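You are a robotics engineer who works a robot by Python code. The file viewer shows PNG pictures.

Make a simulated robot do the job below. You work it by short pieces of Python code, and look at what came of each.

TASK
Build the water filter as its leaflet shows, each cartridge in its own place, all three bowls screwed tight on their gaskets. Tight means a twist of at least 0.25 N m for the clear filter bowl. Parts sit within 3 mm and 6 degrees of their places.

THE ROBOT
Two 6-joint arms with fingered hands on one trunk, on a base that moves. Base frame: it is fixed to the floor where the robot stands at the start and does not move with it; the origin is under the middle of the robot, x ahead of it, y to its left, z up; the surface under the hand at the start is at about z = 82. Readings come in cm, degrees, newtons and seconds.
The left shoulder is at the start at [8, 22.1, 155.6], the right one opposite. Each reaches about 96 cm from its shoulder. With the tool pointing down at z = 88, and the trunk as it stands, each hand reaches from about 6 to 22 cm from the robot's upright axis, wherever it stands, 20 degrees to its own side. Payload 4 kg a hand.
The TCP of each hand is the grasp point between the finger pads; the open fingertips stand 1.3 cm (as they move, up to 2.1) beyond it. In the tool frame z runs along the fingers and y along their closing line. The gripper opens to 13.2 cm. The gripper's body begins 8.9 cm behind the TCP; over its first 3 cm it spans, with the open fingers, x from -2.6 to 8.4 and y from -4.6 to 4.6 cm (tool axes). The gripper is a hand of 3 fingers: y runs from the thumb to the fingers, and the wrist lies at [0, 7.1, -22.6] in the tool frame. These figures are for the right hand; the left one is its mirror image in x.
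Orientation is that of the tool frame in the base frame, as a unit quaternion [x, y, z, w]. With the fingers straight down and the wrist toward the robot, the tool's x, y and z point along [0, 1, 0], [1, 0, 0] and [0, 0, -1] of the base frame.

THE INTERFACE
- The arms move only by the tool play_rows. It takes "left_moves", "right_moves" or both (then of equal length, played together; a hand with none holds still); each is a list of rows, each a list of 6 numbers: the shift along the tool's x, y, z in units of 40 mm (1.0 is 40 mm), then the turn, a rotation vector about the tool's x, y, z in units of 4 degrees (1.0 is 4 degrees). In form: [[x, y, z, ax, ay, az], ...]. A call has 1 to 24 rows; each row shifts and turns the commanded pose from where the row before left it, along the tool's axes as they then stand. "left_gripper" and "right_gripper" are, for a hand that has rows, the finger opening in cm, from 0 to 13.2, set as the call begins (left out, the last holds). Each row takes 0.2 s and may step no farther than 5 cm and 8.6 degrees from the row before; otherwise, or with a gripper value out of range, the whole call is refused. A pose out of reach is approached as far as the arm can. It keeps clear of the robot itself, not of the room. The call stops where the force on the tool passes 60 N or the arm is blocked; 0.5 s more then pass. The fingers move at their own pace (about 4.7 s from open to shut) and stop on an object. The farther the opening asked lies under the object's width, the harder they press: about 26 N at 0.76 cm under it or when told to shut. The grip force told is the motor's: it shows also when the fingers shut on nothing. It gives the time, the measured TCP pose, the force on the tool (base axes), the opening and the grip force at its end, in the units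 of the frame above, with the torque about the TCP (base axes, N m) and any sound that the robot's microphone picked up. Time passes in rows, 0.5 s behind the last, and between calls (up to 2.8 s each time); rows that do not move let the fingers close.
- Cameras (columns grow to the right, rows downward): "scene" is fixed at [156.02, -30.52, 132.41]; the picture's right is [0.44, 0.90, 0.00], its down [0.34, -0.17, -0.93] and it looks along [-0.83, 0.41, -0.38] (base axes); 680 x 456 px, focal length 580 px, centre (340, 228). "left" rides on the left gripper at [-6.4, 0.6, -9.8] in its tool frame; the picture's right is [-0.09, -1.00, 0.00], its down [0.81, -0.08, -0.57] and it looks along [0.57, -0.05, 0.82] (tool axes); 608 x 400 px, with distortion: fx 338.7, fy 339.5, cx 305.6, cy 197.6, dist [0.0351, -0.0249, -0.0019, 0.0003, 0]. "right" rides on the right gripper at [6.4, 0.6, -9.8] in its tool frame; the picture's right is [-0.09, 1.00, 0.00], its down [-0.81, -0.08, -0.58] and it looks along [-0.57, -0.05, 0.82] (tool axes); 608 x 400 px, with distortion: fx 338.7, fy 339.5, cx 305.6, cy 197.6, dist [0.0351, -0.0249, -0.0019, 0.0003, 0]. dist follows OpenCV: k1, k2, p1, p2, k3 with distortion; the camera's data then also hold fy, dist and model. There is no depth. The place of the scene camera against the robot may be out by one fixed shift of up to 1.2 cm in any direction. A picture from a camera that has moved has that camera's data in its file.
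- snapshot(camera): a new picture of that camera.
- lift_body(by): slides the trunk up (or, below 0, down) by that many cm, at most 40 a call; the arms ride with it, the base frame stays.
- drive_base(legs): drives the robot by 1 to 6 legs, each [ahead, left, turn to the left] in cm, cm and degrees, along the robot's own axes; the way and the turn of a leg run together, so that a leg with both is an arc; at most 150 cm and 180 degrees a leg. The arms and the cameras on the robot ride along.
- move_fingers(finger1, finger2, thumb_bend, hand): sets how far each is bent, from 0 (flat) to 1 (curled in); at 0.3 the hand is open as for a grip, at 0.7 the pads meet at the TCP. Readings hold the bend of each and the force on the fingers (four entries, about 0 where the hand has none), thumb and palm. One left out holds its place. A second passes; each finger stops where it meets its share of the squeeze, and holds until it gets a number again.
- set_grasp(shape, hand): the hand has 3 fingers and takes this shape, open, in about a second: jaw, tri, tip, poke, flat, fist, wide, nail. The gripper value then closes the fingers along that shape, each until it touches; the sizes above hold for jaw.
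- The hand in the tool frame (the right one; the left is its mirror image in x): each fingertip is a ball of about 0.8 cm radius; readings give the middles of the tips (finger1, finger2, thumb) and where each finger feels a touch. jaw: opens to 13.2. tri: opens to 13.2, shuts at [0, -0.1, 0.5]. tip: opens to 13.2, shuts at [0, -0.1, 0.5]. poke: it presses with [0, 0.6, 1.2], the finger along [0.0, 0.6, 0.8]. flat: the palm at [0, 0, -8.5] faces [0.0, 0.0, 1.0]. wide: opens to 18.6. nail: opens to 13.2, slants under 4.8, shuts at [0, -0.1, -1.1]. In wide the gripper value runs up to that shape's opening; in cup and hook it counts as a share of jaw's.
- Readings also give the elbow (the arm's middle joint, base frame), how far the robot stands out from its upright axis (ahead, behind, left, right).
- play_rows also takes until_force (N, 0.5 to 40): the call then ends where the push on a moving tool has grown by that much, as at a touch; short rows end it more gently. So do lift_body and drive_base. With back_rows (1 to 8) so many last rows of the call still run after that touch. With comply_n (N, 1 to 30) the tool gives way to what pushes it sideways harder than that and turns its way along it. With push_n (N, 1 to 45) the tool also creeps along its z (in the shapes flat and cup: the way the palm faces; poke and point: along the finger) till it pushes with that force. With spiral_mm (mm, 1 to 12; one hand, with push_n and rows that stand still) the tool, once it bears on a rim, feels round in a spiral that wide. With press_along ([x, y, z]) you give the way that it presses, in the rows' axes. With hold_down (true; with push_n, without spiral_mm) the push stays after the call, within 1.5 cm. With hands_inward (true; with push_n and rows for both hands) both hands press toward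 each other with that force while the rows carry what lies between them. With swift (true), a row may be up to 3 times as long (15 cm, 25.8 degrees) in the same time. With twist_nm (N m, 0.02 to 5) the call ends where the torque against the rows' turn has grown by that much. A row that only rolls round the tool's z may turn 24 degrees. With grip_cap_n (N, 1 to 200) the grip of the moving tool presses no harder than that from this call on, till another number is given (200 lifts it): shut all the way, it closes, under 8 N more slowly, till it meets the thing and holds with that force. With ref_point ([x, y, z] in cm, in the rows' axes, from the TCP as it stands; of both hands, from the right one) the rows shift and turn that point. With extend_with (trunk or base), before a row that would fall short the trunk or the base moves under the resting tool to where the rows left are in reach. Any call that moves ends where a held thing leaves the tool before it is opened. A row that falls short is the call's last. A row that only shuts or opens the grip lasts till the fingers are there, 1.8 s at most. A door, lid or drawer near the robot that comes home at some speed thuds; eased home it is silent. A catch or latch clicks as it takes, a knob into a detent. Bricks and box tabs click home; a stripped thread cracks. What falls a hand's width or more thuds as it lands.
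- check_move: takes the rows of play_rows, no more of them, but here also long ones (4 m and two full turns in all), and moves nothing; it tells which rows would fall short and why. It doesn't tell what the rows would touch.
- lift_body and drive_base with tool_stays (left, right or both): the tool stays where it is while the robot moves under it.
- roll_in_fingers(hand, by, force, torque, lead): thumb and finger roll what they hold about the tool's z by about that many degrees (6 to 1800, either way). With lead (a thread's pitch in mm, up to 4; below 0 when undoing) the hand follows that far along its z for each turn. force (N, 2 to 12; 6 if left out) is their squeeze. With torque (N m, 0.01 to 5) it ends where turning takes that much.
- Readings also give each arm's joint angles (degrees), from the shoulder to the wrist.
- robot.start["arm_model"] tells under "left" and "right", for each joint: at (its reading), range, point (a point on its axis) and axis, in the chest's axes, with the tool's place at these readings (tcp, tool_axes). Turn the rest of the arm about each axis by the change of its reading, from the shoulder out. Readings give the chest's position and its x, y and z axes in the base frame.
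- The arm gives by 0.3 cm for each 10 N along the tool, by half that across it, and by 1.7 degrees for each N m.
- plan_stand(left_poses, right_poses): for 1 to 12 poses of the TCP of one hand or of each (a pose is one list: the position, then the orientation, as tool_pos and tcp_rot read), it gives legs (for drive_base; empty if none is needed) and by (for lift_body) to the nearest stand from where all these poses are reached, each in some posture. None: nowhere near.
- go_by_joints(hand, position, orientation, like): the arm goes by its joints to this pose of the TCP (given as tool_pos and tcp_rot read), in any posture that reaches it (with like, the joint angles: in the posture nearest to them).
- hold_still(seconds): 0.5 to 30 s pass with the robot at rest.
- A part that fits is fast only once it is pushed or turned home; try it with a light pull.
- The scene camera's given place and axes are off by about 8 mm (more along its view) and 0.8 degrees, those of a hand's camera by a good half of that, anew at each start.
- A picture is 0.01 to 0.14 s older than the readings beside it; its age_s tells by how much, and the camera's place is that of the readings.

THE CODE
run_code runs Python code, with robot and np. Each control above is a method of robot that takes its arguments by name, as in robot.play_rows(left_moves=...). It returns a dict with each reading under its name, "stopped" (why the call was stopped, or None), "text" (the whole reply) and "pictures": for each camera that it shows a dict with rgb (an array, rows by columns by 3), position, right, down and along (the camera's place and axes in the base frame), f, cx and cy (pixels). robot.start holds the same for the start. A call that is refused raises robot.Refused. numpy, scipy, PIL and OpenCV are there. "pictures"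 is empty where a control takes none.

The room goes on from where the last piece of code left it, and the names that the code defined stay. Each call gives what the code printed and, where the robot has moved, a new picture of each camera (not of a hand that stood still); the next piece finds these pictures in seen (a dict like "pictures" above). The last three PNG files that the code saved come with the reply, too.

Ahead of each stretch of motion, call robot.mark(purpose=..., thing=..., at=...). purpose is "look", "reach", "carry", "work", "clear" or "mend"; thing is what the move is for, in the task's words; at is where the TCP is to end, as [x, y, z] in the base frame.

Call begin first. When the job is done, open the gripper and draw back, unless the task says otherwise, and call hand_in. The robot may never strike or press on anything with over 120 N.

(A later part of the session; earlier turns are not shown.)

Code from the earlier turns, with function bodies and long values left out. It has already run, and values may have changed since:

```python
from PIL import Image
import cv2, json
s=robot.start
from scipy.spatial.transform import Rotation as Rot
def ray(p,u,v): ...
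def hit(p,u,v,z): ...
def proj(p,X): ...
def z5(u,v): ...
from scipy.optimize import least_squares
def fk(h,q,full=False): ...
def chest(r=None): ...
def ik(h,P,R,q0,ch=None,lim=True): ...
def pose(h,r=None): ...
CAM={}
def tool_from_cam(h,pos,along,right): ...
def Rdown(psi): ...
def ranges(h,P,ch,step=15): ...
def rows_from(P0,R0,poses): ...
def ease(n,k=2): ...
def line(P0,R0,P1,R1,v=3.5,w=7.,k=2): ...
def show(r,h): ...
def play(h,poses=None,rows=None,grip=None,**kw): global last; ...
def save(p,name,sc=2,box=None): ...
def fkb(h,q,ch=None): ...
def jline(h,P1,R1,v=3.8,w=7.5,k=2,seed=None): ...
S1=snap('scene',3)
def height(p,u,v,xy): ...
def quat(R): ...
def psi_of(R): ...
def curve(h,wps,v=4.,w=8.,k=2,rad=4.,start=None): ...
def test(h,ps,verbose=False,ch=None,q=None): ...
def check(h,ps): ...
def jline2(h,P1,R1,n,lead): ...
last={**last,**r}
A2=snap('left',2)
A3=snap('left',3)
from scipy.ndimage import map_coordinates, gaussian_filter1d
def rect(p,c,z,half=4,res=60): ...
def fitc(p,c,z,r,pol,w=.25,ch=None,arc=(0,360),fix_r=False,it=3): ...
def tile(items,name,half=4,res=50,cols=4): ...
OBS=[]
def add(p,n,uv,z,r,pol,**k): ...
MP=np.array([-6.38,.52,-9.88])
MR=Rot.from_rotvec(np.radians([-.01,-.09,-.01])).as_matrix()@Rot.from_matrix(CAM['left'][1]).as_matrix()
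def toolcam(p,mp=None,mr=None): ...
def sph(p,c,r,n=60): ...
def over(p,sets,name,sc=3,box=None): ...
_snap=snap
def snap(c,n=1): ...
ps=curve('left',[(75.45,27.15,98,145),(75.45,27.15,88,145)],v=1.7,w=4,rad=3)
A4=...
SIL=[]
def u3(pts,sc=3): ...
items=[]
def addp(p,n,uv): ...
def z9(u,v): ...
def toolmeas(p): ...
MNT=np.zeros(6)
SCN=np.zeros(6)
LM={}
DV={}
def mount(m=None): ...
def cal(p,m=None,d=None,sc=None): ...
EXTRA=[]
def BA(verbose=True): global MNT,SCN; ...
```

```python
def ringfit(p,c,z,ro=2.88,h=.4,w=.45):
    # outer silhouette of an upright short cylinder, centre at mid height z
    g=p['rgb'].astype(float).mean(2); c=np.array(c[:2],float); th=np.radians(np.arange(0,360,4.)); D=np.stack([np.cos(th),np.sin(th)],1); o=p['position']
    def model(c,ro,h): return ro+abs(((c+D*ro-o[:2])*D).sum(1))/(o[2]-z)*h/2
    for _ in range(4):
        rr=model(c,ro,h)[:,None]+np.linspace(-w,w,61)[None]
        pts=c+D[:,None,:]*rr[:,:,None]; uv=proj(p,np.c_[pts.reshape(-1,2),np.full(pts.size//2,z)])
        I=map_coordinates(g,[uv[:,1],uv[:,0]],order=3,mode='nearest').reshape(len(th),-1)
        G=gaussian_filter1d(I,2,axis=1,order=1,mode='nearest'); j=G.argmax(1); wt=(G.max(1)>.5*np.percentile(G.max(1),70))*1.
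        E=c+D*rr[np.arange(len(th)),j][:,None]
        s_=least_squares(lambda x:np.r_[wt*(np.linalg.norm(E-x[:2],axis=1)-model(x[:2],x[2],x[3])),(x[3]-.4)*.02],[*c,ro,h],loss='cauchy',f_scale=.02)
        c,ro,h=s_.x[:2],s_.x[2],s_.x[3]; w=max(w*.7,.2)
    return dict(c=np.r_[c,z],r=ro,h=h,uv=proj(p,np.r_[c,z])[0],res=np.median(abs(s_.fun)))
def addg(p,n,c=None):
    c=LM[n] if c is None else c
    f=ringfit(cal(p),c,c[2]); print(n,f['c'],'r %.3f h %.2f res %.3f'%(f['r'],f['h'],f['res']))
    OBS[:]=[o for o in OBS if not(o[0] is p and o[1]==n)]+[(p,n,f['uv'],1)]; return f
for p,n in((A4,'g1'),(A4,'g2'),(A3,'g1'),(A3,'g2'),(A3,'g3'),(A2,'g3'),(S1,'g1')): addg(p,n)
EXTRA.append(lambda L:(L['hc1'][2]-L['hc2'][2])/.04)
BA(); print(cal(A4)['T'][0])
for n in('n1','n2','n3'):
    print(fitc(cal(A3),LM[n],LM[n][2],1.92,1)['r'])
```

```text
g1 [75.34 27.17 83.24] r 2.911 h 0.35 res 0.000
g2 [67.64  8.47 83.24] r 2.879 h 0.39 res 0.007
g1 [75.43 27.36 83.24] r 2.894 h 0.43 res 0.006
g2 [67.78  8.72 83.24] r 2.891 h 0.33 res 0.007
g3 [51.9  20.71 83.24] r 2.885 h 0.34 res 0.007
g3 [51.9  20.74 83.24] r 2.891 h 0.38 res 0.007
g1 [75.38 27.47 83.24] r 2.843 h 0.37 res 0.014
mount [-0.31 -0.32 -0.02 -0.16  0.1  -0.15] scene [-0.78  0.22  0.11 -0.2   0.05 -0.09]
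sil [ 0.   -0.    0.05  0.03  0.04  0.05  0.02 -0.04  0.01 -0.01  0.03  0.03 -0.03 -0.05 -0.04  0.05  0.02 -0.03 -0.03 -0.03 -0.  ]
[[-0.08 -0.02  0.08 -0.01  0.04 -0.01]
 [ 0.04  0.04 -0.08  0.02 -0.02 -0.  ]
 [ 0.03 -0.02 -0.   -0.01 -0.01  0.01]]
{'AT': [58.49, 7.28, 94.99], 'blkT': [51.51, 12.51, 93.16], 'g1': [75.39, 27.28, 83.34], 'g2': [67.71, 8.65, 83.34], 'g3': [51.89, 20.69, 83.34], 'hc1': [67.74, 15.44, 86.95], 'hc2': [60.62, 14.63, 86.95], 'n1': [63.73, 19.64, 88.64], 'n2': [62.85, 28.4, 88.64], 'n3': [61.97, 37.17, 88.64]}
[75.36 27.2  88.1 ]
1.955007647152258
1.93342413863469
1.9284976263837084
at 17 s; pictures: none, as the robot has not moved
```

```python
CUR=[cal(A4)['T']]
def go(wps,v=4.,w=8.,k=2,rad=4.,grip=None,slow=None,chk=True,**kw):
    ps=curve('left',wps,v,w,k,rad,start=CUR[0])
    if slow:
        n=int(round(slow[0]/slow[1])); p,r=ps[-1]; ps+=[(p-[0,0,slow[1]*(i+1)],r) for i in range(n)]
    rows=rows_from(*CUR[0],ps); assert len(rows)<=24,len(rows)
    if chk:
        t=robot.check_move(left_moves=rows)['text']; assert t.startswith('every row'),t
    return do(rows,grip,**kw)
def do(rows,grip=None,**kw):
    global V
    r=play('left',rows=rows,grip=grip,**kw)
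    V=snap('left',2); CUR[0]=cal(V)['T']; print('  est',CUR[0][0],'tips',r['left_fingertips'],'chest z',r['chest position'][2])
    ex={k:v for k,v in r.items() if k not in s}
    if ex: print('  ',ex)
    return r
Z=[0.]*6
r=go([(75.39,27.28,84.9,145)],v=.5,k=0,slow=(.8,.1),until_force=2.5)
print(r['text'])
```

```text
t 19.7 stopped stopped in row 12 (left hand): the force on the tool changed by as much as was asked; the commanded pose now lies on the row's line, as far along as the tool got | [75.57 27.07 84.66] z [-0.01  0.   -1.  ] psi 145.0 F [0.4, -0.1, 0.7] T [-0.02, 0.0, -0.01] open 6.71 grip 0.1 ff [0.5, 0.3, 0.1, 0.0, 0.1, 0.0] q [10.2, 29.5, 0.0, 36.4, 41.4, -43.5, 109.7]
  est [75.55 27.19 84.64] tips [[-1.2, 4.23, 0.41], [1.21, 4.26, 0.54], [-0.01, -4.33, 0.48]] chest z 155.61
   {'left_touch': [[-1.22, 4.35, 1.36], [1.05, 4.34, 1.37], None], "left joints allow a turn about the tool's z of": [20.0, -30.0], 'stopped in row 12 (left hand)': "the force on the tool changed by as much as was asked; the commanded pose now lies on the row's line, as far along as the tool got"}
t: 19.7
left_tool_pos: [75.57, 27.07, 84.66]
left_tcp_rot: [-0.462, 0.887, 0.002, -0.002]
left_ft_force: [0.4, -0.1, 0.7]
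left_torque: [-0.02, 0.0, -0.01]
left_opening: 6.71
left_grip_force: 0.1
left_shape: jaw
left_bend: [0.5, 0.5, 0.49]
left_finger forces: [0.5, 0.3, 0.1, 0.0, 0.1, 0.0]
left_fingertips: [[-1.2, 4.23, 0.41], [1.21, 4.26, 0.54], [-0.01, -4.33, 0.48]]
left_touch: [[-1.22, 4.35, 1.36], [1.05, 4.34, 1.37], -]
left_joint angles: [10.2, 29.5, 0.0, 36.4, 41.4, -43.5, 109.7]
left_elbow: [40.49, 26.06, 124.78]
right_tool_pos: [61.71, -33.62, 107.48]
right_tcp_rot: [0.638, 0.173, 0.739, -0.128]
right_ft_force: [-1.0, 0.2, 0.3]
right_torque: [-0.01, 0.0, 0.02]
right_opening: 13.17
right_grip_force: 0.0
right_shape: jaw
right_bend: [0.3, 0.3, 0.3]
right_finger forces: [0.1, 0.1, 0.0, 0.0, 0.1, 0.1]
right_fingertips: [[1.2, 7.42, 0.51], [-1.2, 7.29, 0.5], [0.04, -7.47, 0.41]]
right_joint angles: [47.3, 2.1, 0.0, 72.5, 86.1, -111.9, -24.4]
right_elbow: [22.34, -25.84, 118.14]
left joints allow a turn about the tool's z of: [20.0, -30.0]
trunk travel left (down, up): [-80.8, 3.2]
robot x, y, heading: [11.13, -0.16, -0.1]
stands out: [71.4, 29.0, 37.7, 55.1]
chest position: [11.23, -0.1, 155.61]
chest axes: [[1.0, 0.0, -0.0024], [0.0, 1.0, 0.0002], [0.0024, -0.0002, 1.0]]
stopped in row 12 (left hand): the force on the tool changed by as much as was asked; the commanded pose now lies on the row's line, as far along as the tool got
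at 20 s; pictures: scene, left
```

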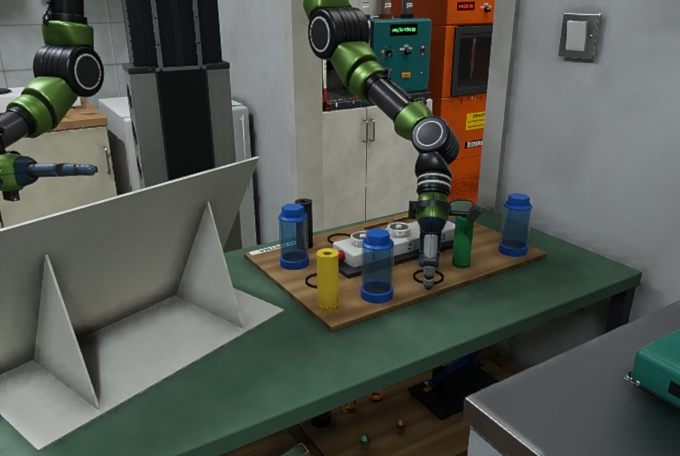

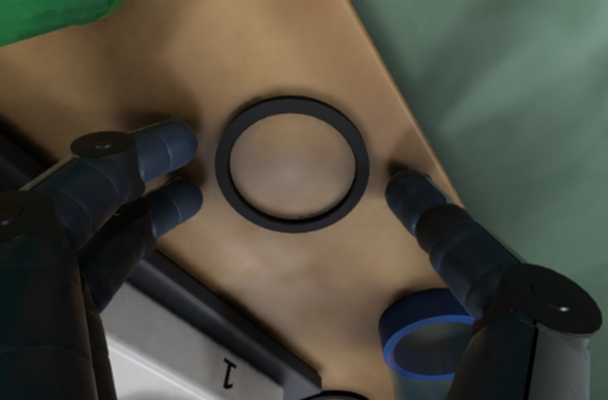

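```python
A5=V; addg(A5,'g1')
r=do([Z]*8,grip=3.5,grip_cap_n=5,push_n=3)
```

```text
g1 [75.42 27.22 83.34] r 2.906 h 0.39 res 0.001
t 22.3 stopped None | [75.4  27.26 84.89] z [-0.  0. -1.] psi 145.1 F [-1.0, 1.2, 3.0] T [0.0, 0.0, -0.01] open 3.94 grip 4.7 ff [2.1, 2.4, 0.0, 0.1, 3.6, 0.1] q [10.3, 29.0, 0.0, 37.5, 41.1, -43.9, 110.2]
  est [75.37 27.28 84.87] tips [[-1.18, 2.91, 0.49], [1.23, 2.89, 0.53], [-0.04, -2.7, 0.4]] chest z 155.61
   {'left_mean force': [-1.35, 1.45, 4.05], 'left_touch': [[-0.79, 2.78, 1.35], [0.84, 2.83, 1.44], [0.18, -2.64, 1.26]], 'right_mean force': [-0.1, 0.1, -0.05], "left joints allow a turn about the tool's z of": [20.0, -30.0]}
at 22 s; pictures: scene, left
```

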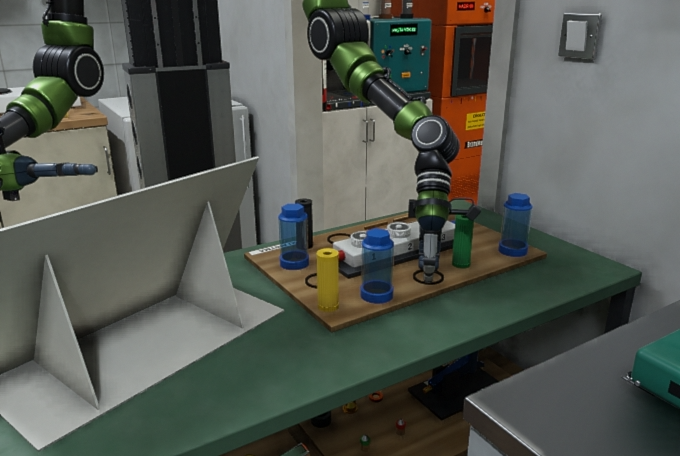

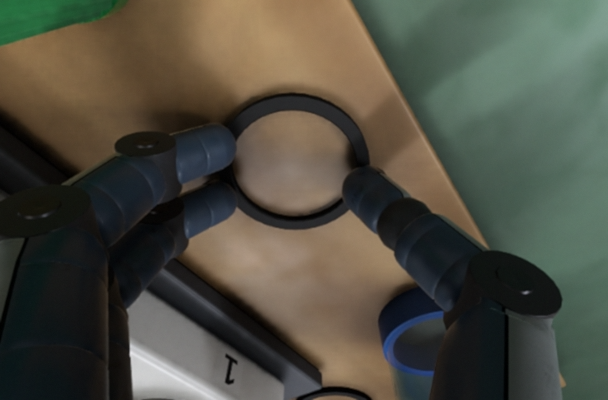

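```python
A6=V
def bright(p,g=.55): return dict(p,rgb=(255*(p['rgb']/255.)**g).astype(np.uint8))
a=bright(A5)['rgb'][70:260,130:450]; b=bright(A6)['rgb'][70:260,130:450]
save(np.vstack([a,b]),'l.png',4)
f=fitc(cal(A6),LM['g1'],83.34,2.36,-1); print(f['c'],f['r'])
f=fitc(cal(A5),LM['g1'],83.34,2.36,-1); print(f['c'],f['r'])
save(snap('scene',3),'s.png',10,(390,230,470,300))
```

```text
[75.31 27.32 83.34] 2.3411876391898407
[75.44 27.24 83.34] 2.3522387844346473
at 22 s; pictures: l.png, s.png
```

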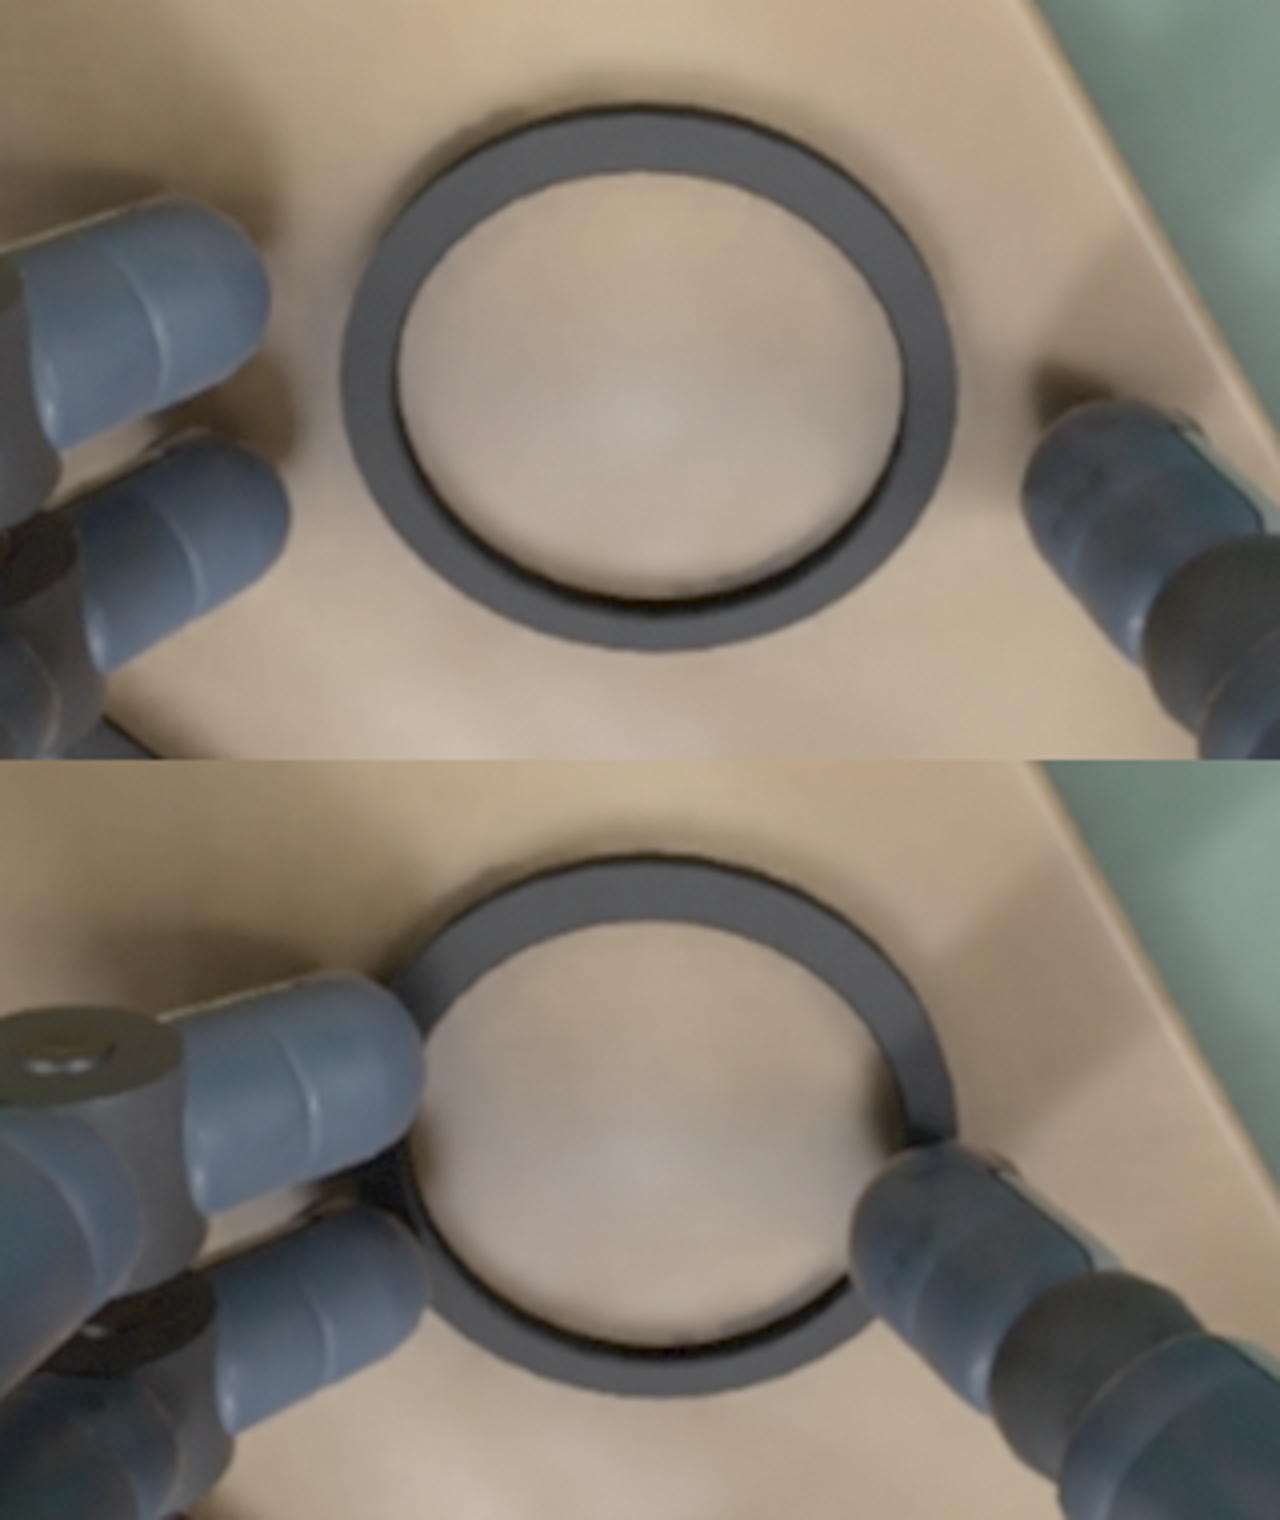

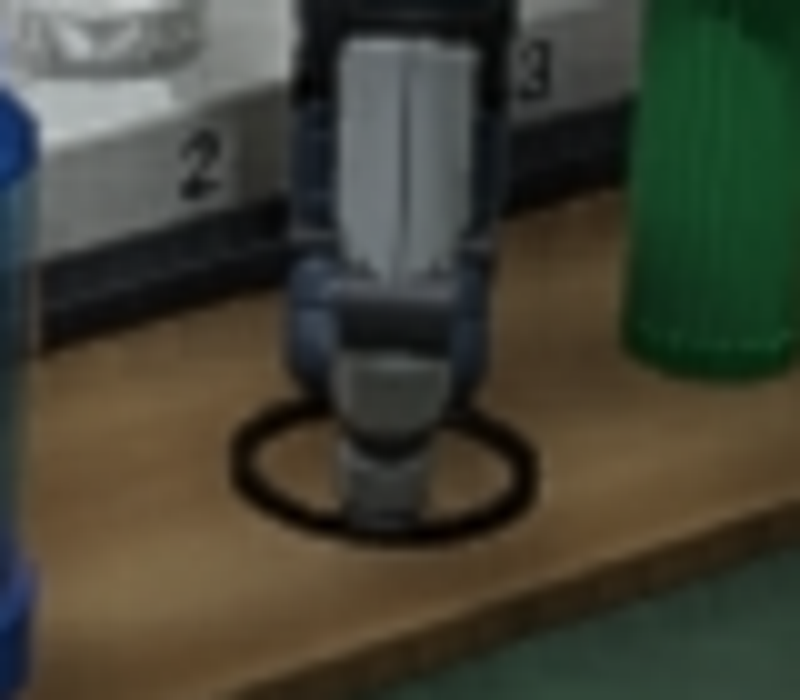

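```python
robot.mark(purpose='carry',thing='gasket',at=[62,37.2,88.5])
r=do([[0,0,-.08,0,0,0],[0,0,-.14,0,0,0]]+[[0,0,-.2,0,0,0]]*3)
save(bright(V)['rgb'][70:260,130:450],'l.png',4); save(snap('scene',3),'s.png',10,(390,220,470,300))
```

```text
t 23.7 stopped None | [75.39 27.22 87.98] z [-0.  0. -1.] psi 145.0 F [0.9, 0.3, -0.3] T [0.0, -0.01, -0.01] open 3.86 grip 5.0 ff [1.6, 1.7, 0.1, 0.0, 3.1, 0.0] q [10.3, 24.9, 0.0, 50.2, 36.2, -50.6, 117.3]
  est [75.38 27.29 88.  ] tips [[-1.18, 2.8, 0.49], [1.23, 2.73, 0.44], [-0.04, -2.7, 0.4]] chest z 155.61
   {'left_touch': [[-0.78, 2.66, 1.37], [0.83, 2.78, 1.43], [0.2, -2.9, 1.42]], "left joints allow a turn about the tool's z of": [40.0, -30.0]}
at 24 s; pictures: scene, left, l.png, s.png
```

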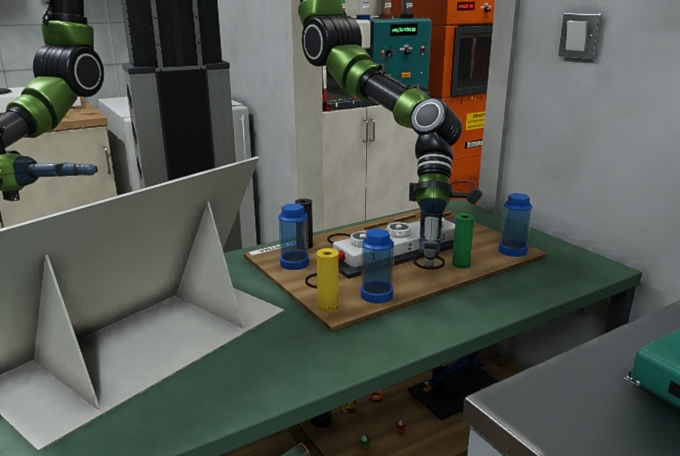

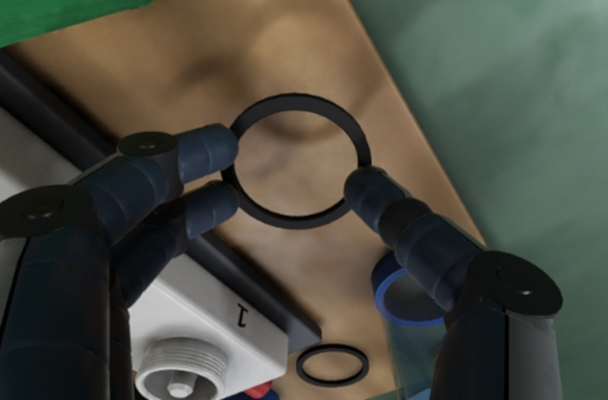

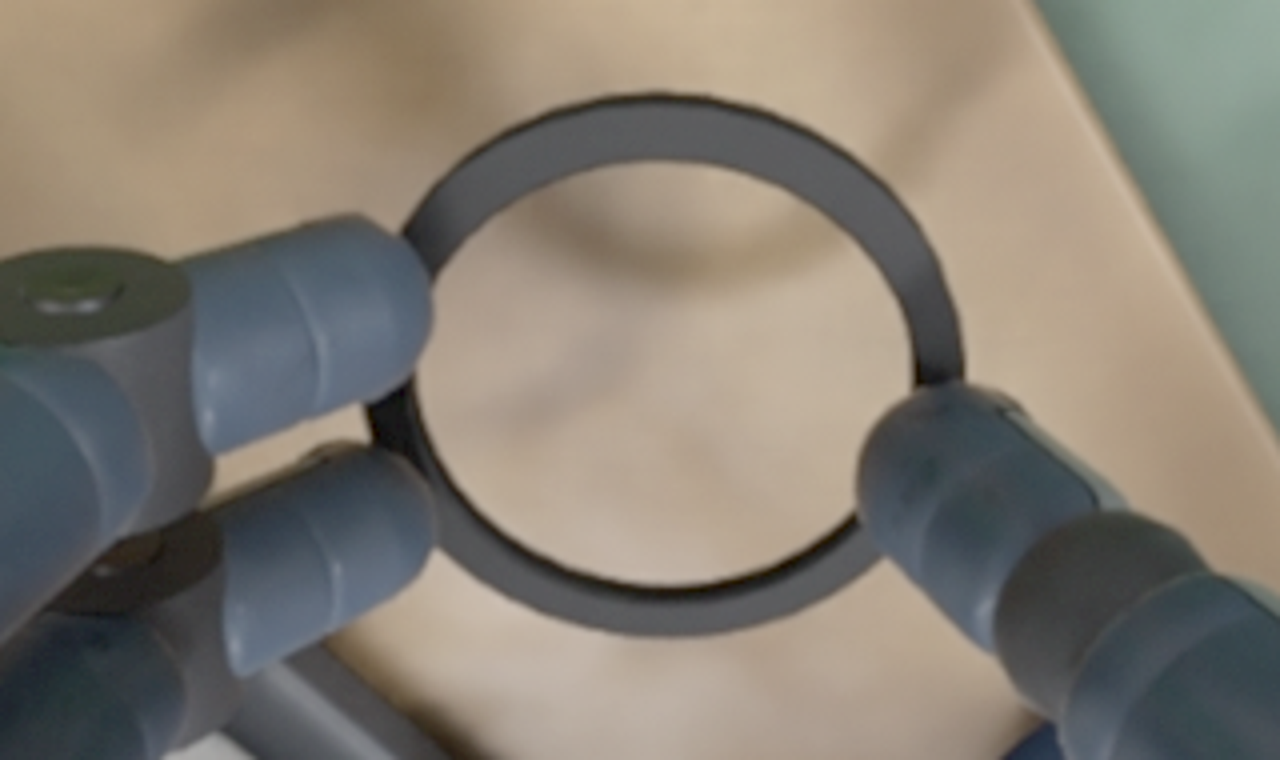

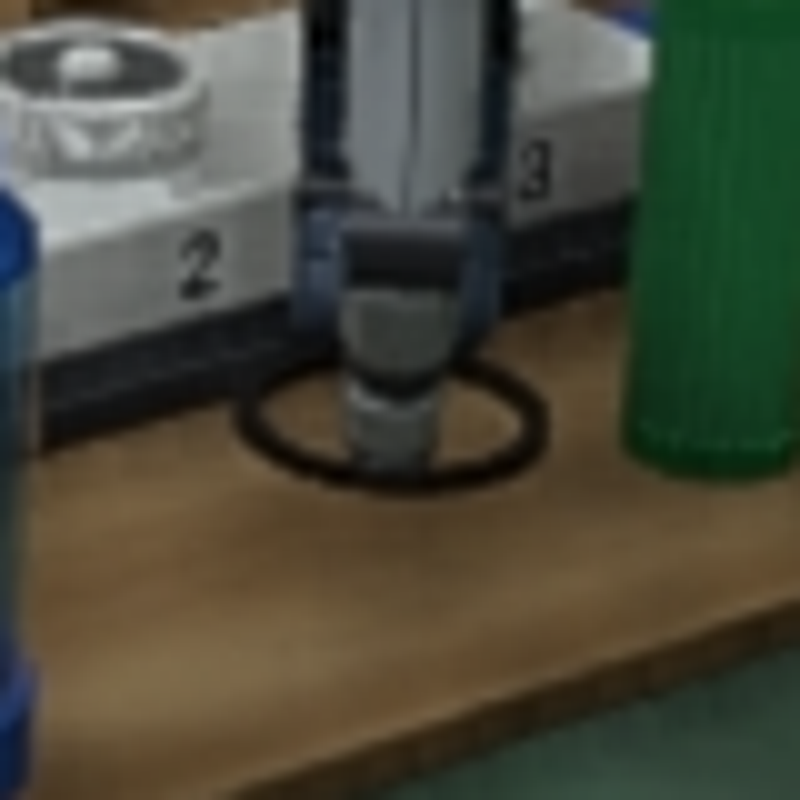

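```python
def held_ring(p):
    c=cal(p); P,R=c['T']; X=P+R@[0,0,1.55]
    f=fitc(c,X,X[2],2.36,-1,w=.3); t=R.T@(f['c']-P); print('ring in tool',t,'r %.3f res %.3f'%(f['r'],f['res'])); return t,f
tg,_=held_ring(V)
A7=V; addg(A7,'g2')
T=LM['n3']-Rdown(145)@tg
r=go([(75,27.3,92.6,145),(68,30.5,92.8,145),(T[0],T[1],92.6,145),(T[0],T[1],91.1,145)],v=2.2,rad=2.5)
```

```text
ring in tool [0.   0.   1.55] r 2.352 res 0.013
g2 [67.63  8.53 83.34] r 2.879 h 0.41 res 0.008
t 26.5 stopped None | [61.97 37.07 91.05] z [ 0. -0. -1.] psi 144.9 F [0.2, 0.2, -0.5] T [0.01, -0.03, 0.02] open 3.86 grip 4.4 ff [1.4, 1.6, 0.0, 0.0, 3.0, 0.0] q [27.2, 5.8, 0.0, 82.4, 37.1, -70.8, 110.7]
  est [61.95 37.06 91.07] tips [[-1.18, 2.8, 0.49], [1.23, 2.73, 0.44], [-0.04, -2.7, 0.4]] chest z 155.61
   {'left_touch': [[-0.78, 2.73, 1.37], [0.74, 2.69, 1.36], [0.2, -2.93, 1.41]], "left joints allow a turn about the tool's z of": [90.0, -50.0]}
at 27 s; pictures: scene, left
```

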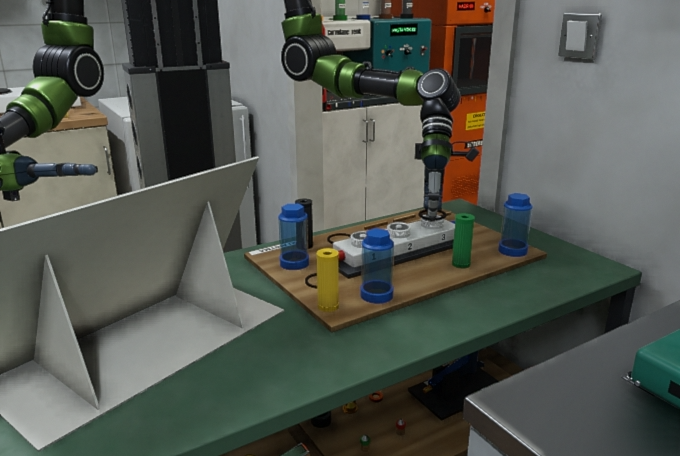

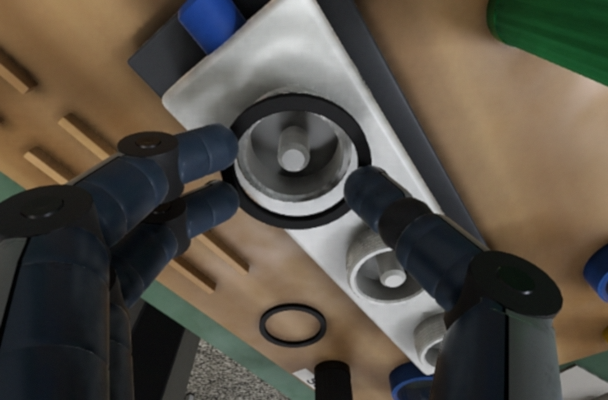

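```python
A8=V; tg,fg=held_ring(A8); addg(A8,'g3')
items=[]
def addc(p,n,r,pol,c=None,keep=True,**k):
    c=LM[n] if c is None else c; q=cal(p)
    f=fitc(q,c,c[2],r,pol,**k); print(n,f['c'],'r %.3f res %.3f'%(f['r'],f['res']))
    if keep: OBS[:]=[o for o in OBS if not(o[0] is p and o[1]==n)]+[(p,n,f['uv'],1)]
    items.append((bright(q,.8),[f])); return f
addc(A8,'n3',1.93,1,w=.2); addc(A8,'n3',2.25,1,w=.15,keep=False,arc=(170,300)); addc(A8,'n2',1.93,1,arc=(60,270)); addc(A8,'sp3',.45,-1,c=LM['n3']+[0,0,.2],keep=False,w=.2)
addc(A7,'n1',1.93,1)
tile(items,'t.png',res=70,cols=3)
BA(); print(cal(A8)['T'][0])
```

```text
ring in tool [-0.   -0.01  1.55] r 2.354 res 0.012
g3 [51.77 20.58 83.34] r 2.882 h 0.39 res 0.007
n3 [61.9  37.17 88.64] r 1.938 res 0.008
n3 [61.9  37.2  88.64] r 2.349 res 0.006
n2 [62.77 28.39 88.64] r 1.932 res 0.006
sp3 [61.83 37.08 88.84] r 0.514 res 0.017
n1 [63.53 19.49 88.64] r 1.945 res 0.021
mount [-0.3  -0.3  -0.02 -0.07  0.05 -0.17] scene [-0.77  0.25  0.16 -0.21  0.04 -0.07]
sil [-0.   -0.    0.05  0.03  0.05  0.05  0.02 -0.04  0.   -0.01  0.03  0.04 -0.03 -0.05 -0.04  0.06  0.02 -0.03 -0.04 -0.03 -0.01]
[[-0.1  -0.02  0.13 -0.01  0.06 -0.01]
 [ 0.04  0.04 -0.05  0.02 -0.01 -0.01]
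 [ 0.02 -0.03  0.   -0.01 -0.    0.01]
 [-0.04  0.03 -0.    0.    0.   -0.  ]
 [ 0.02 -0.   -0.05 -0.01 -0.01 -0.  ]
 [ 0.04 -0.01 -0.01  0.01 -0.02  0.01]]
{'AT': [58.49, 7.26, 95.02], 'blkT': [51.51, 12.49, 93.18], 'g1': [75.39, 27.26, 83.37], 'g2': [67.73, 8.64, 83.37], 'g3': [51.9, 20.67, 83.37], 'hc1': [67.74, 15.43, 86.98], 'hc2': [60.63, 14.61, 86.97], 'n1': [63.71, 19.61, 88.65], 'n2': [62.83, 28.39, 88.65], 'n3': [61.95, 37.16, 88.65]}
[61.99 37.04 91.06]
at 27 s; pictures: t.png
```

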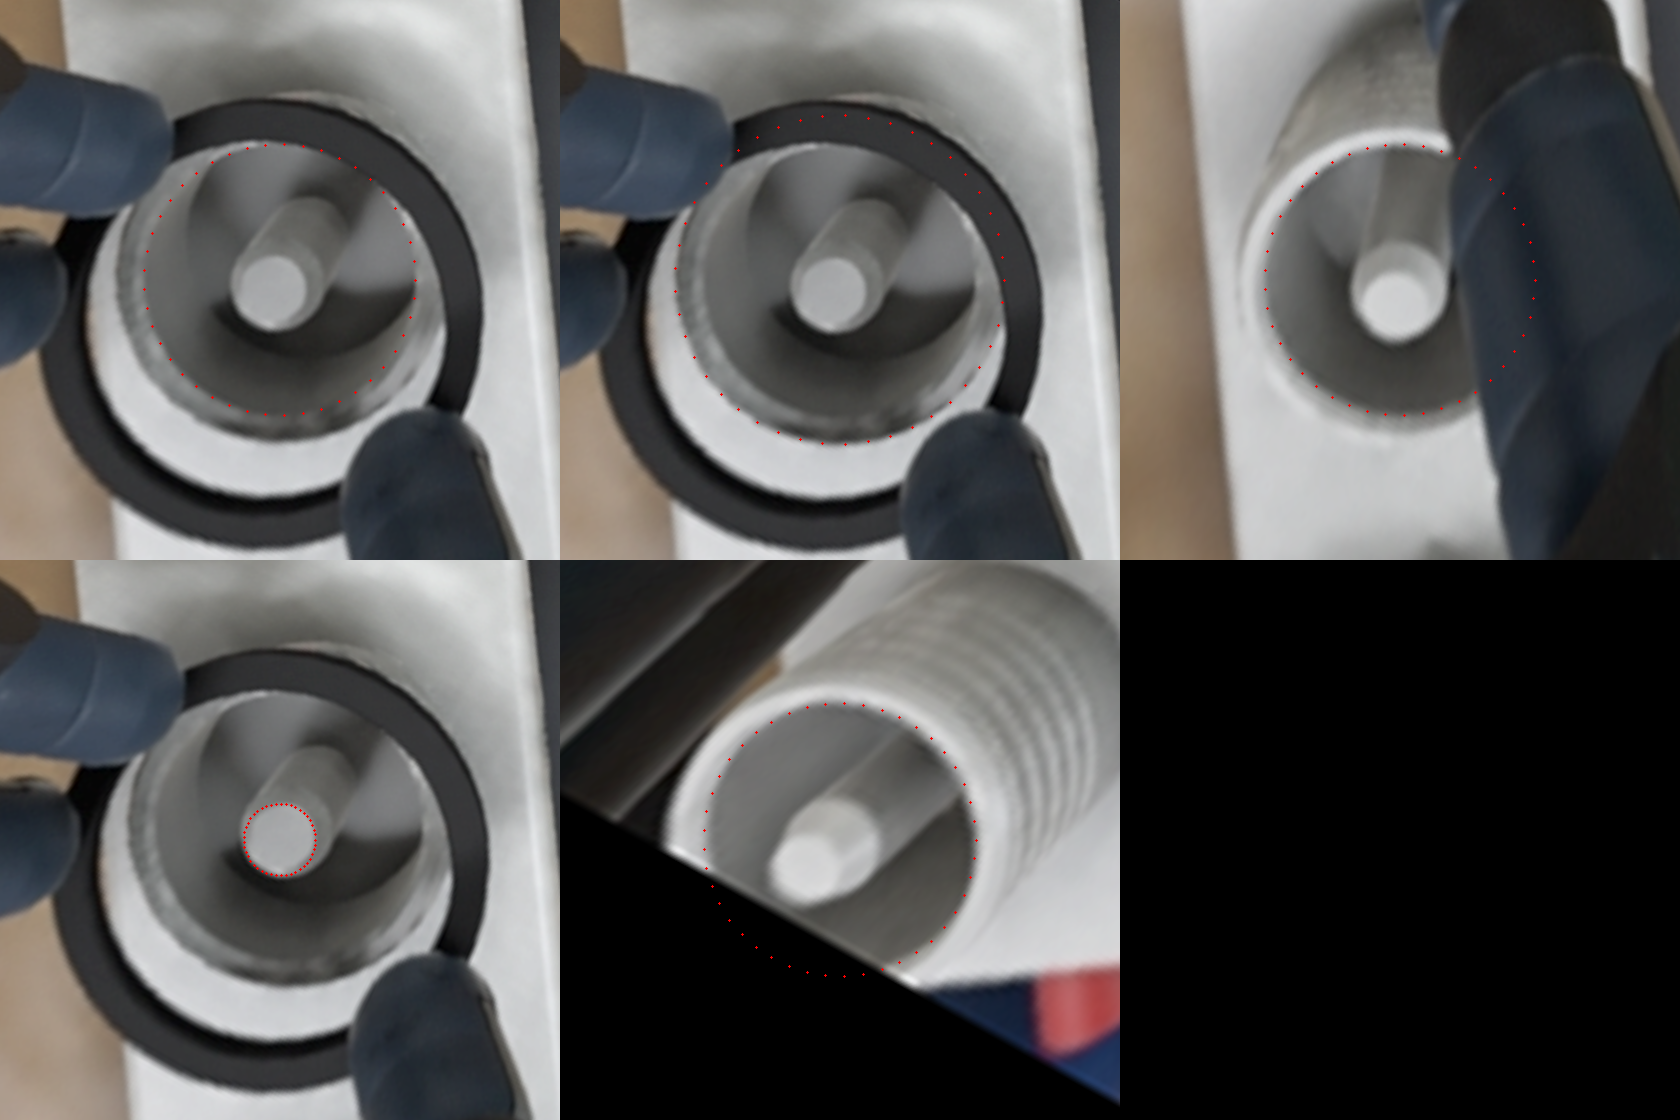

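```python
CUR[0]=cal(A8)['T']
r=go([(61.95,37.16,90.6,145)],v=.25,k=0,slow=(1.0,.1),until_force=2)
save(bright(V,.7)['rgb'][70:260,130:450],'l.png',4); save(snap('scene',3),'s.png',12,(400,190,470,245))
```

```text
t 29.8 stopped stopped in row 12 (left hand): the force on the tool changed by as much as was asked; the commanded pose now lies on the row's line, as far along as the tool got | [62.02 37.09 89.62] z [ 0. -0. -1.] psi 144.9 F [-0.1, -0.5, 0.7] T [0.0, -0.03, 0.0] open 3.86 grip 5.0 ff [1.3, 1.6, 0.1, 0.0, 3.8, 0.0] q [27.3, 6.1, 0.0, 79.7, 37.7, -69.1, 109.1]
  est [61.97 37.12 89.69] tips [[-1.18, 2.8, 0.49], [1.23, 2.73, 0.44], [-0.04, -2.7, 0.4]] chest z 155.61
   {'left_touch': [[-0.77, 2.7, 1.39], [0.84, 2.69, 1.4], [0.18, -2.69, 1.11]], "left joints allow a turn about the tool's z of": [100.0, -50.0], 'stopped in row 12 (left hand)': "the force on the tool changed by as much as was asked; the commanded pose now lies on the row's line, as far along as the tool got"}
at 30 s; pictures: scene, left, l.png, s.png
```

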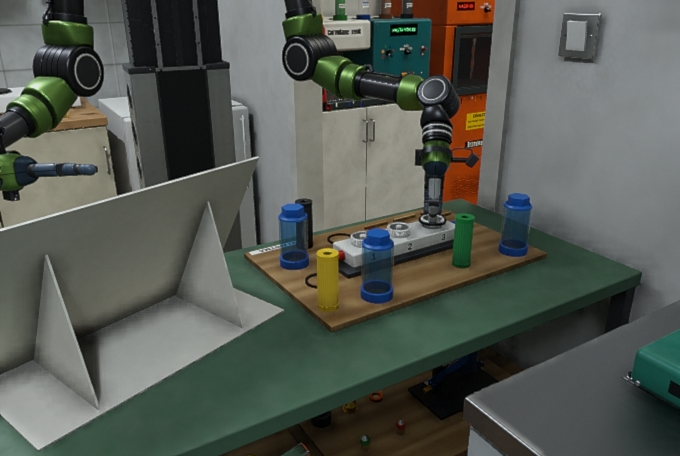

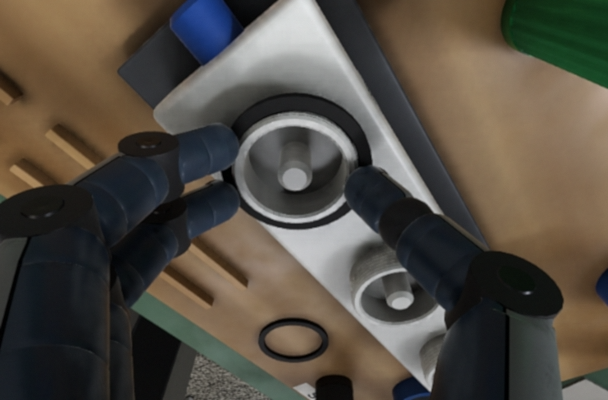

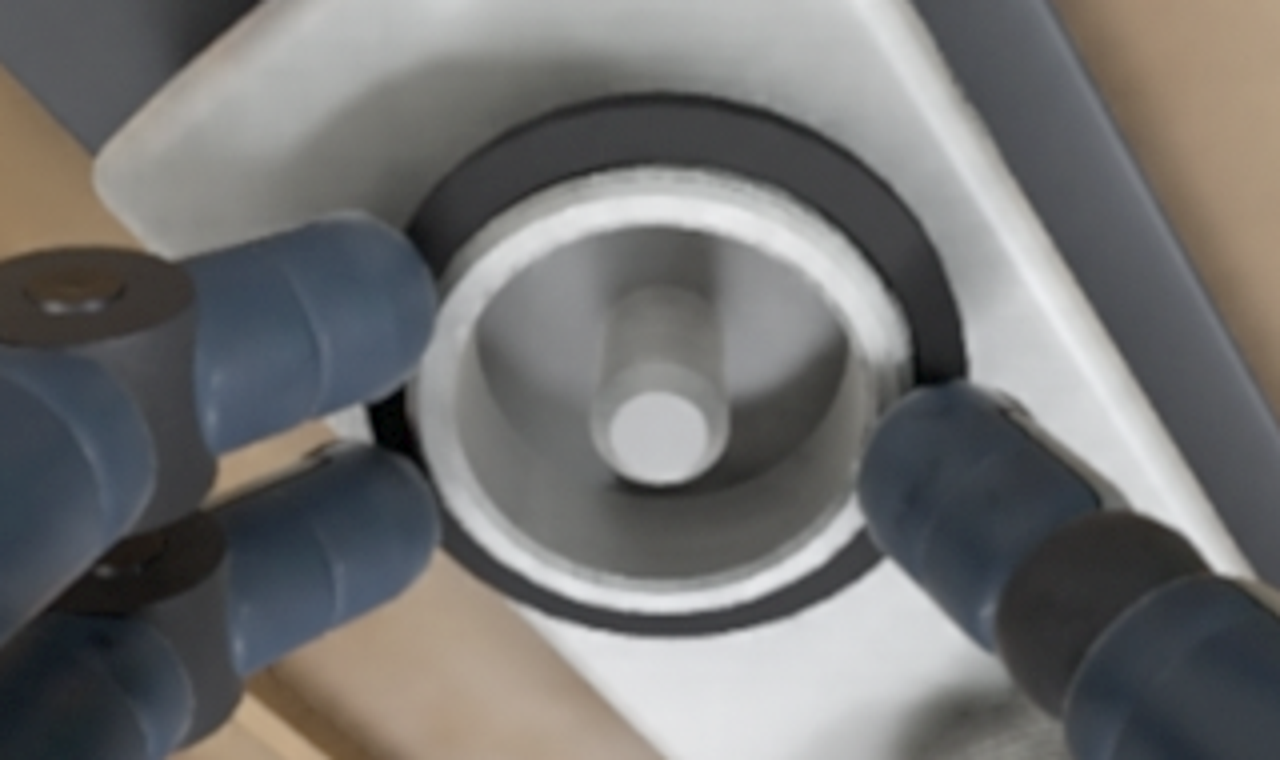

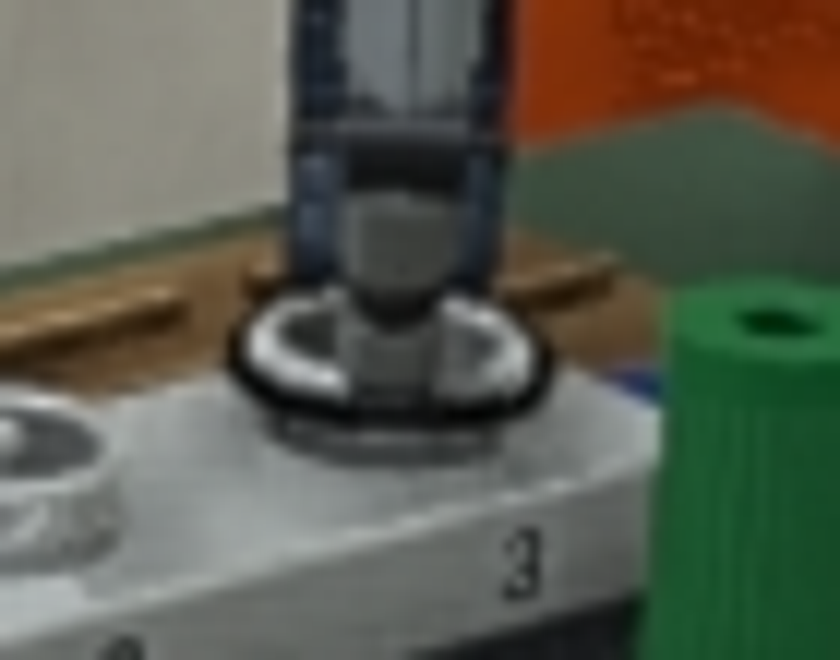

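```python
A9=V; items=[]; addc(A9,'n3',1.93,1,w=.2); addg(A9,'g3')
robot.mark(purpose='clear',thing='gasket',at=[62,37.1,92.5])
r=do([Z,Z,[0,0,-.2,0,0,0],[0,0,-.3,0,0,0],[0,0,-.2,0,0,0]],grip=5.8)
save(bright(V,.7)['rgb'][30:230,130:450],'l.png',4); save(snap('scene',3),'s.png',12,(400,190,470,245))
```

```text
n3 [62.   37.07 88.65] r 1.999 res 0.016
g3 [51.95 20.67 83.37] r 2.861 h 0.39 res 0.007
t 32.0 stopped None | [61.91 37.07 92.49] z [ 0. -0. -1.] psi 145.0 F [0.3, 0.1, 0.7] T [0.04, -0.03, 0.0] open 5.77 grip 0.0 ff [0.0, 0.0, 0.1, 0.0, 0.1, 0.0] q [27.3, 5.4, 0.0, 85.2, 36.6, -72.9, 112.2]
  est [61.87 37.15 92.49] tips [[-1.19, 3.7, 0.44], [1.26, 3.73, 0.53], [-0.02, -3.76, 0.35]] chest z 155.61
   {"left joints allow a turn about the tool's z of": [80.0, -40.0]}
at 32 s; pictures: scene, left, l.png, s.png
```

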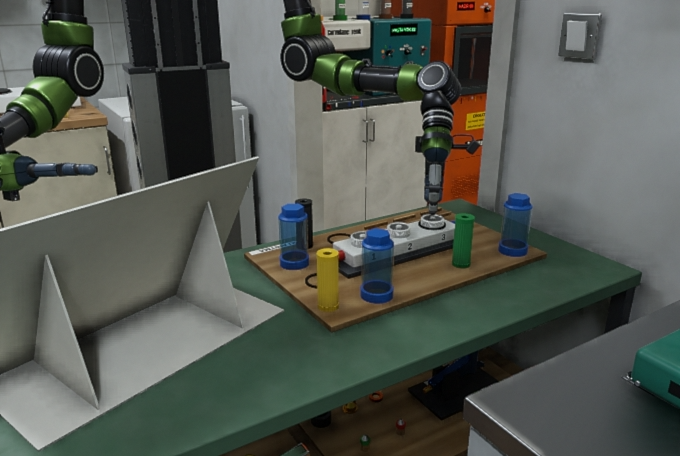

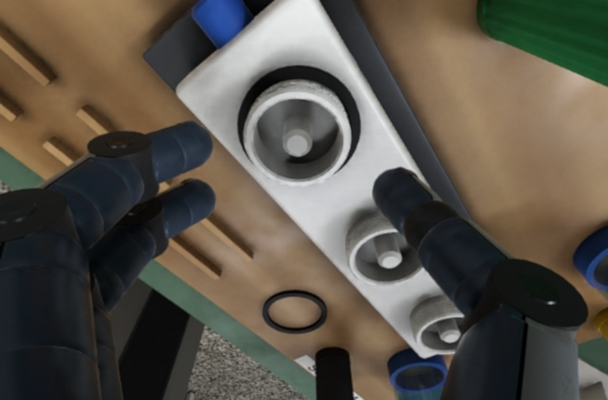

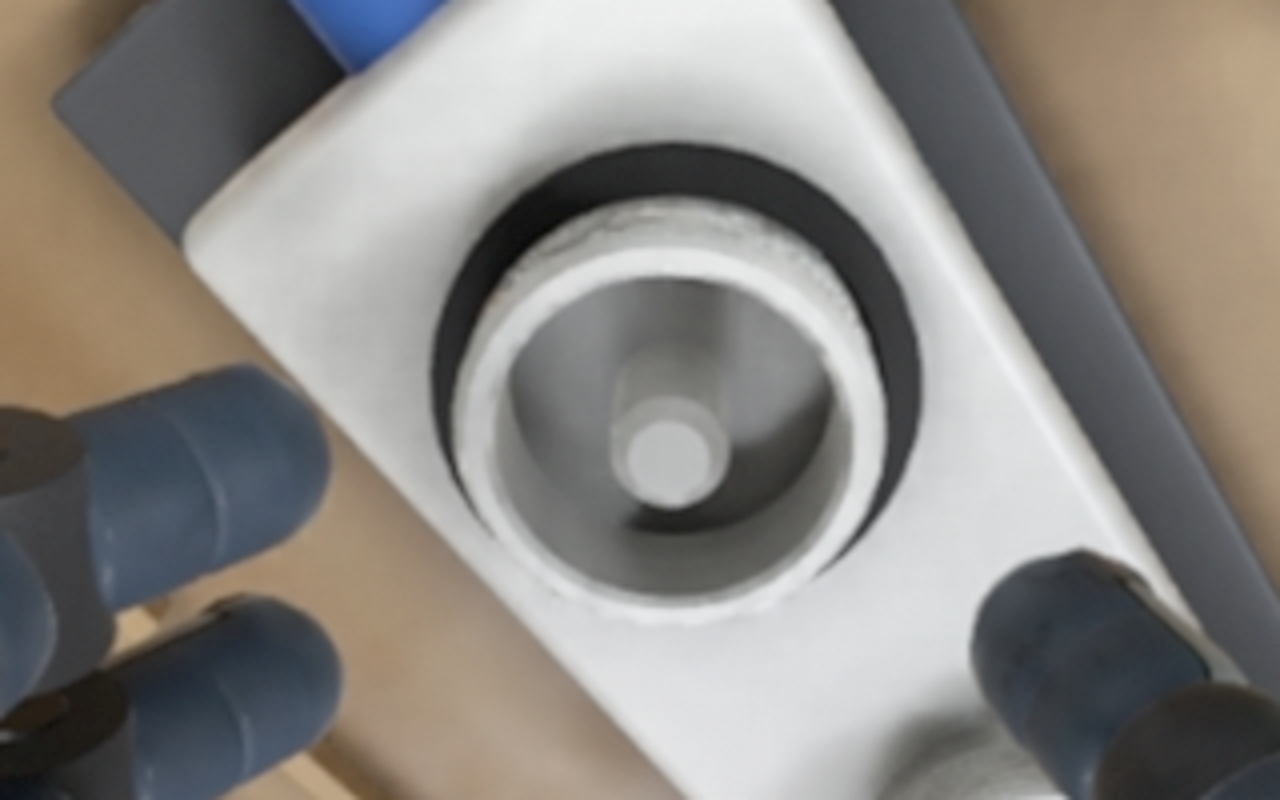

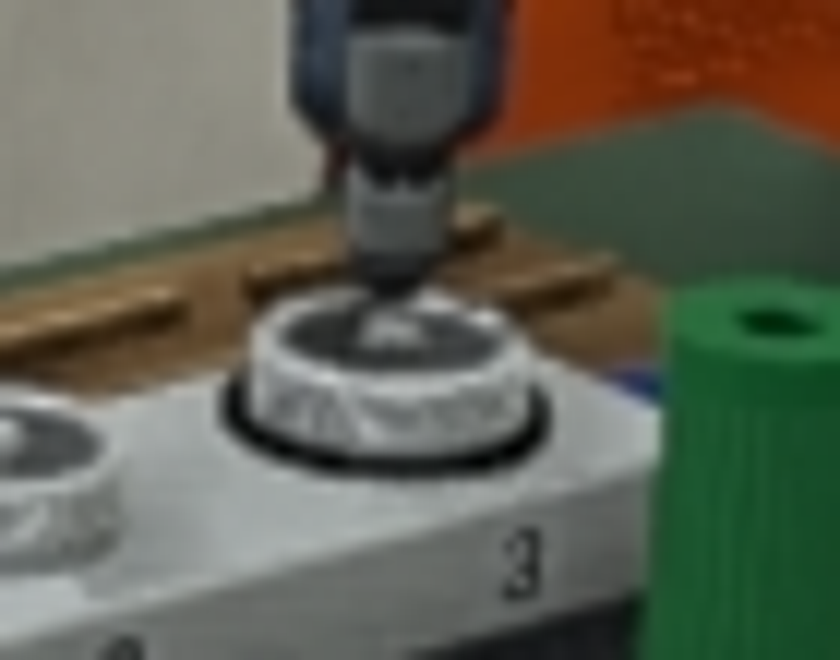

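```python
A10=V; items=[]; OBS[:]=[o for o in OBS if not(o[0] is A9 and o[1]=='n3')]
addc(A10,'n3',1.93,1,w=.2); addg(A10,'g3'); addc(A10,'n2',1.93,1,arc=(100,290)); addc(A10,'gk3',2.89,1,c=np.r_[LM['n3'][:2],87.0],arc=(0,120),keep=False,fix_r=True)
BA(False); CUR[0]=cal(A10)['T']
g=LM['g3']
robot.mark(purpose='reach',thing='gasket',at=[float(g[0]),float(g[1]),84.7])
r=go([(g[0],g[1],91.5,140),(g[0],g[1],85.4,140)],v=3,rad=4,k=2,grip=6.5)
A11=V; f=addg(A11,'g3')
```

```text
n3 [61.91 37.08 88.65] r 2.006 res 0.014
g3 [51.84 20.61 83.37] r 2.877 h 0.37 res 0.007
n2 [62.8  28.38 88.65] r 1.934 res 0.006
gk3 [61.93 37.07 87.  ] r 2.890 res 0.004
mount [-0.3  -0.28 -0.03  0.    0.04 -0.23] scene [-0.78  0.3   0.14 -0.2   0.03 -0.04]
{'AT': [58.5, 7.25, 95.0], 'blkT': [51.53, 12.47, 93.16], 'g1': [75.39, 27.26, 83.36], 'g2': [67.75, 8.63, 83.36], 'g3': [51.92, 20.64, 83.36], 'hc1': [67.75, 15.42, 86.97], 'hc2': [60.66, 14.59, 86.97], 'n1': [63.72, 19.61, 88.65], 'n2': [62.84, 28.37, 88.64], 'n3': [61.95, 37.13, 88.64]}
t 34.6 stopped None | [51.93 20.8  85.45] z [ 0.  0. -1.] psi 140.3 F [-0.3, -0.2, -0.7] T [0.01, 0.01, 0.02] open 6.43 grip 0.0 ff [0.1, 0.0, 0.0, 0.0, 0.0, 0.1] q [6.4, -13.8, 0.0, 92.9, 34.7, -54.3, 119.4]
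  est [51.94 20.77 85.4 ] tips [[-1.16, 3.98, 0.44], [1.16, 4.0, 0.55], [-0.02, -4.14, 0.39]] chest z 155.5
   {"left joints allow a turn about the tool's z of": [110.0, -30.0]}
g3 [51.94 20.77 83.36] r 2.893 h 0.36 res 0.001
at 35 s; pictures: scene, left
```

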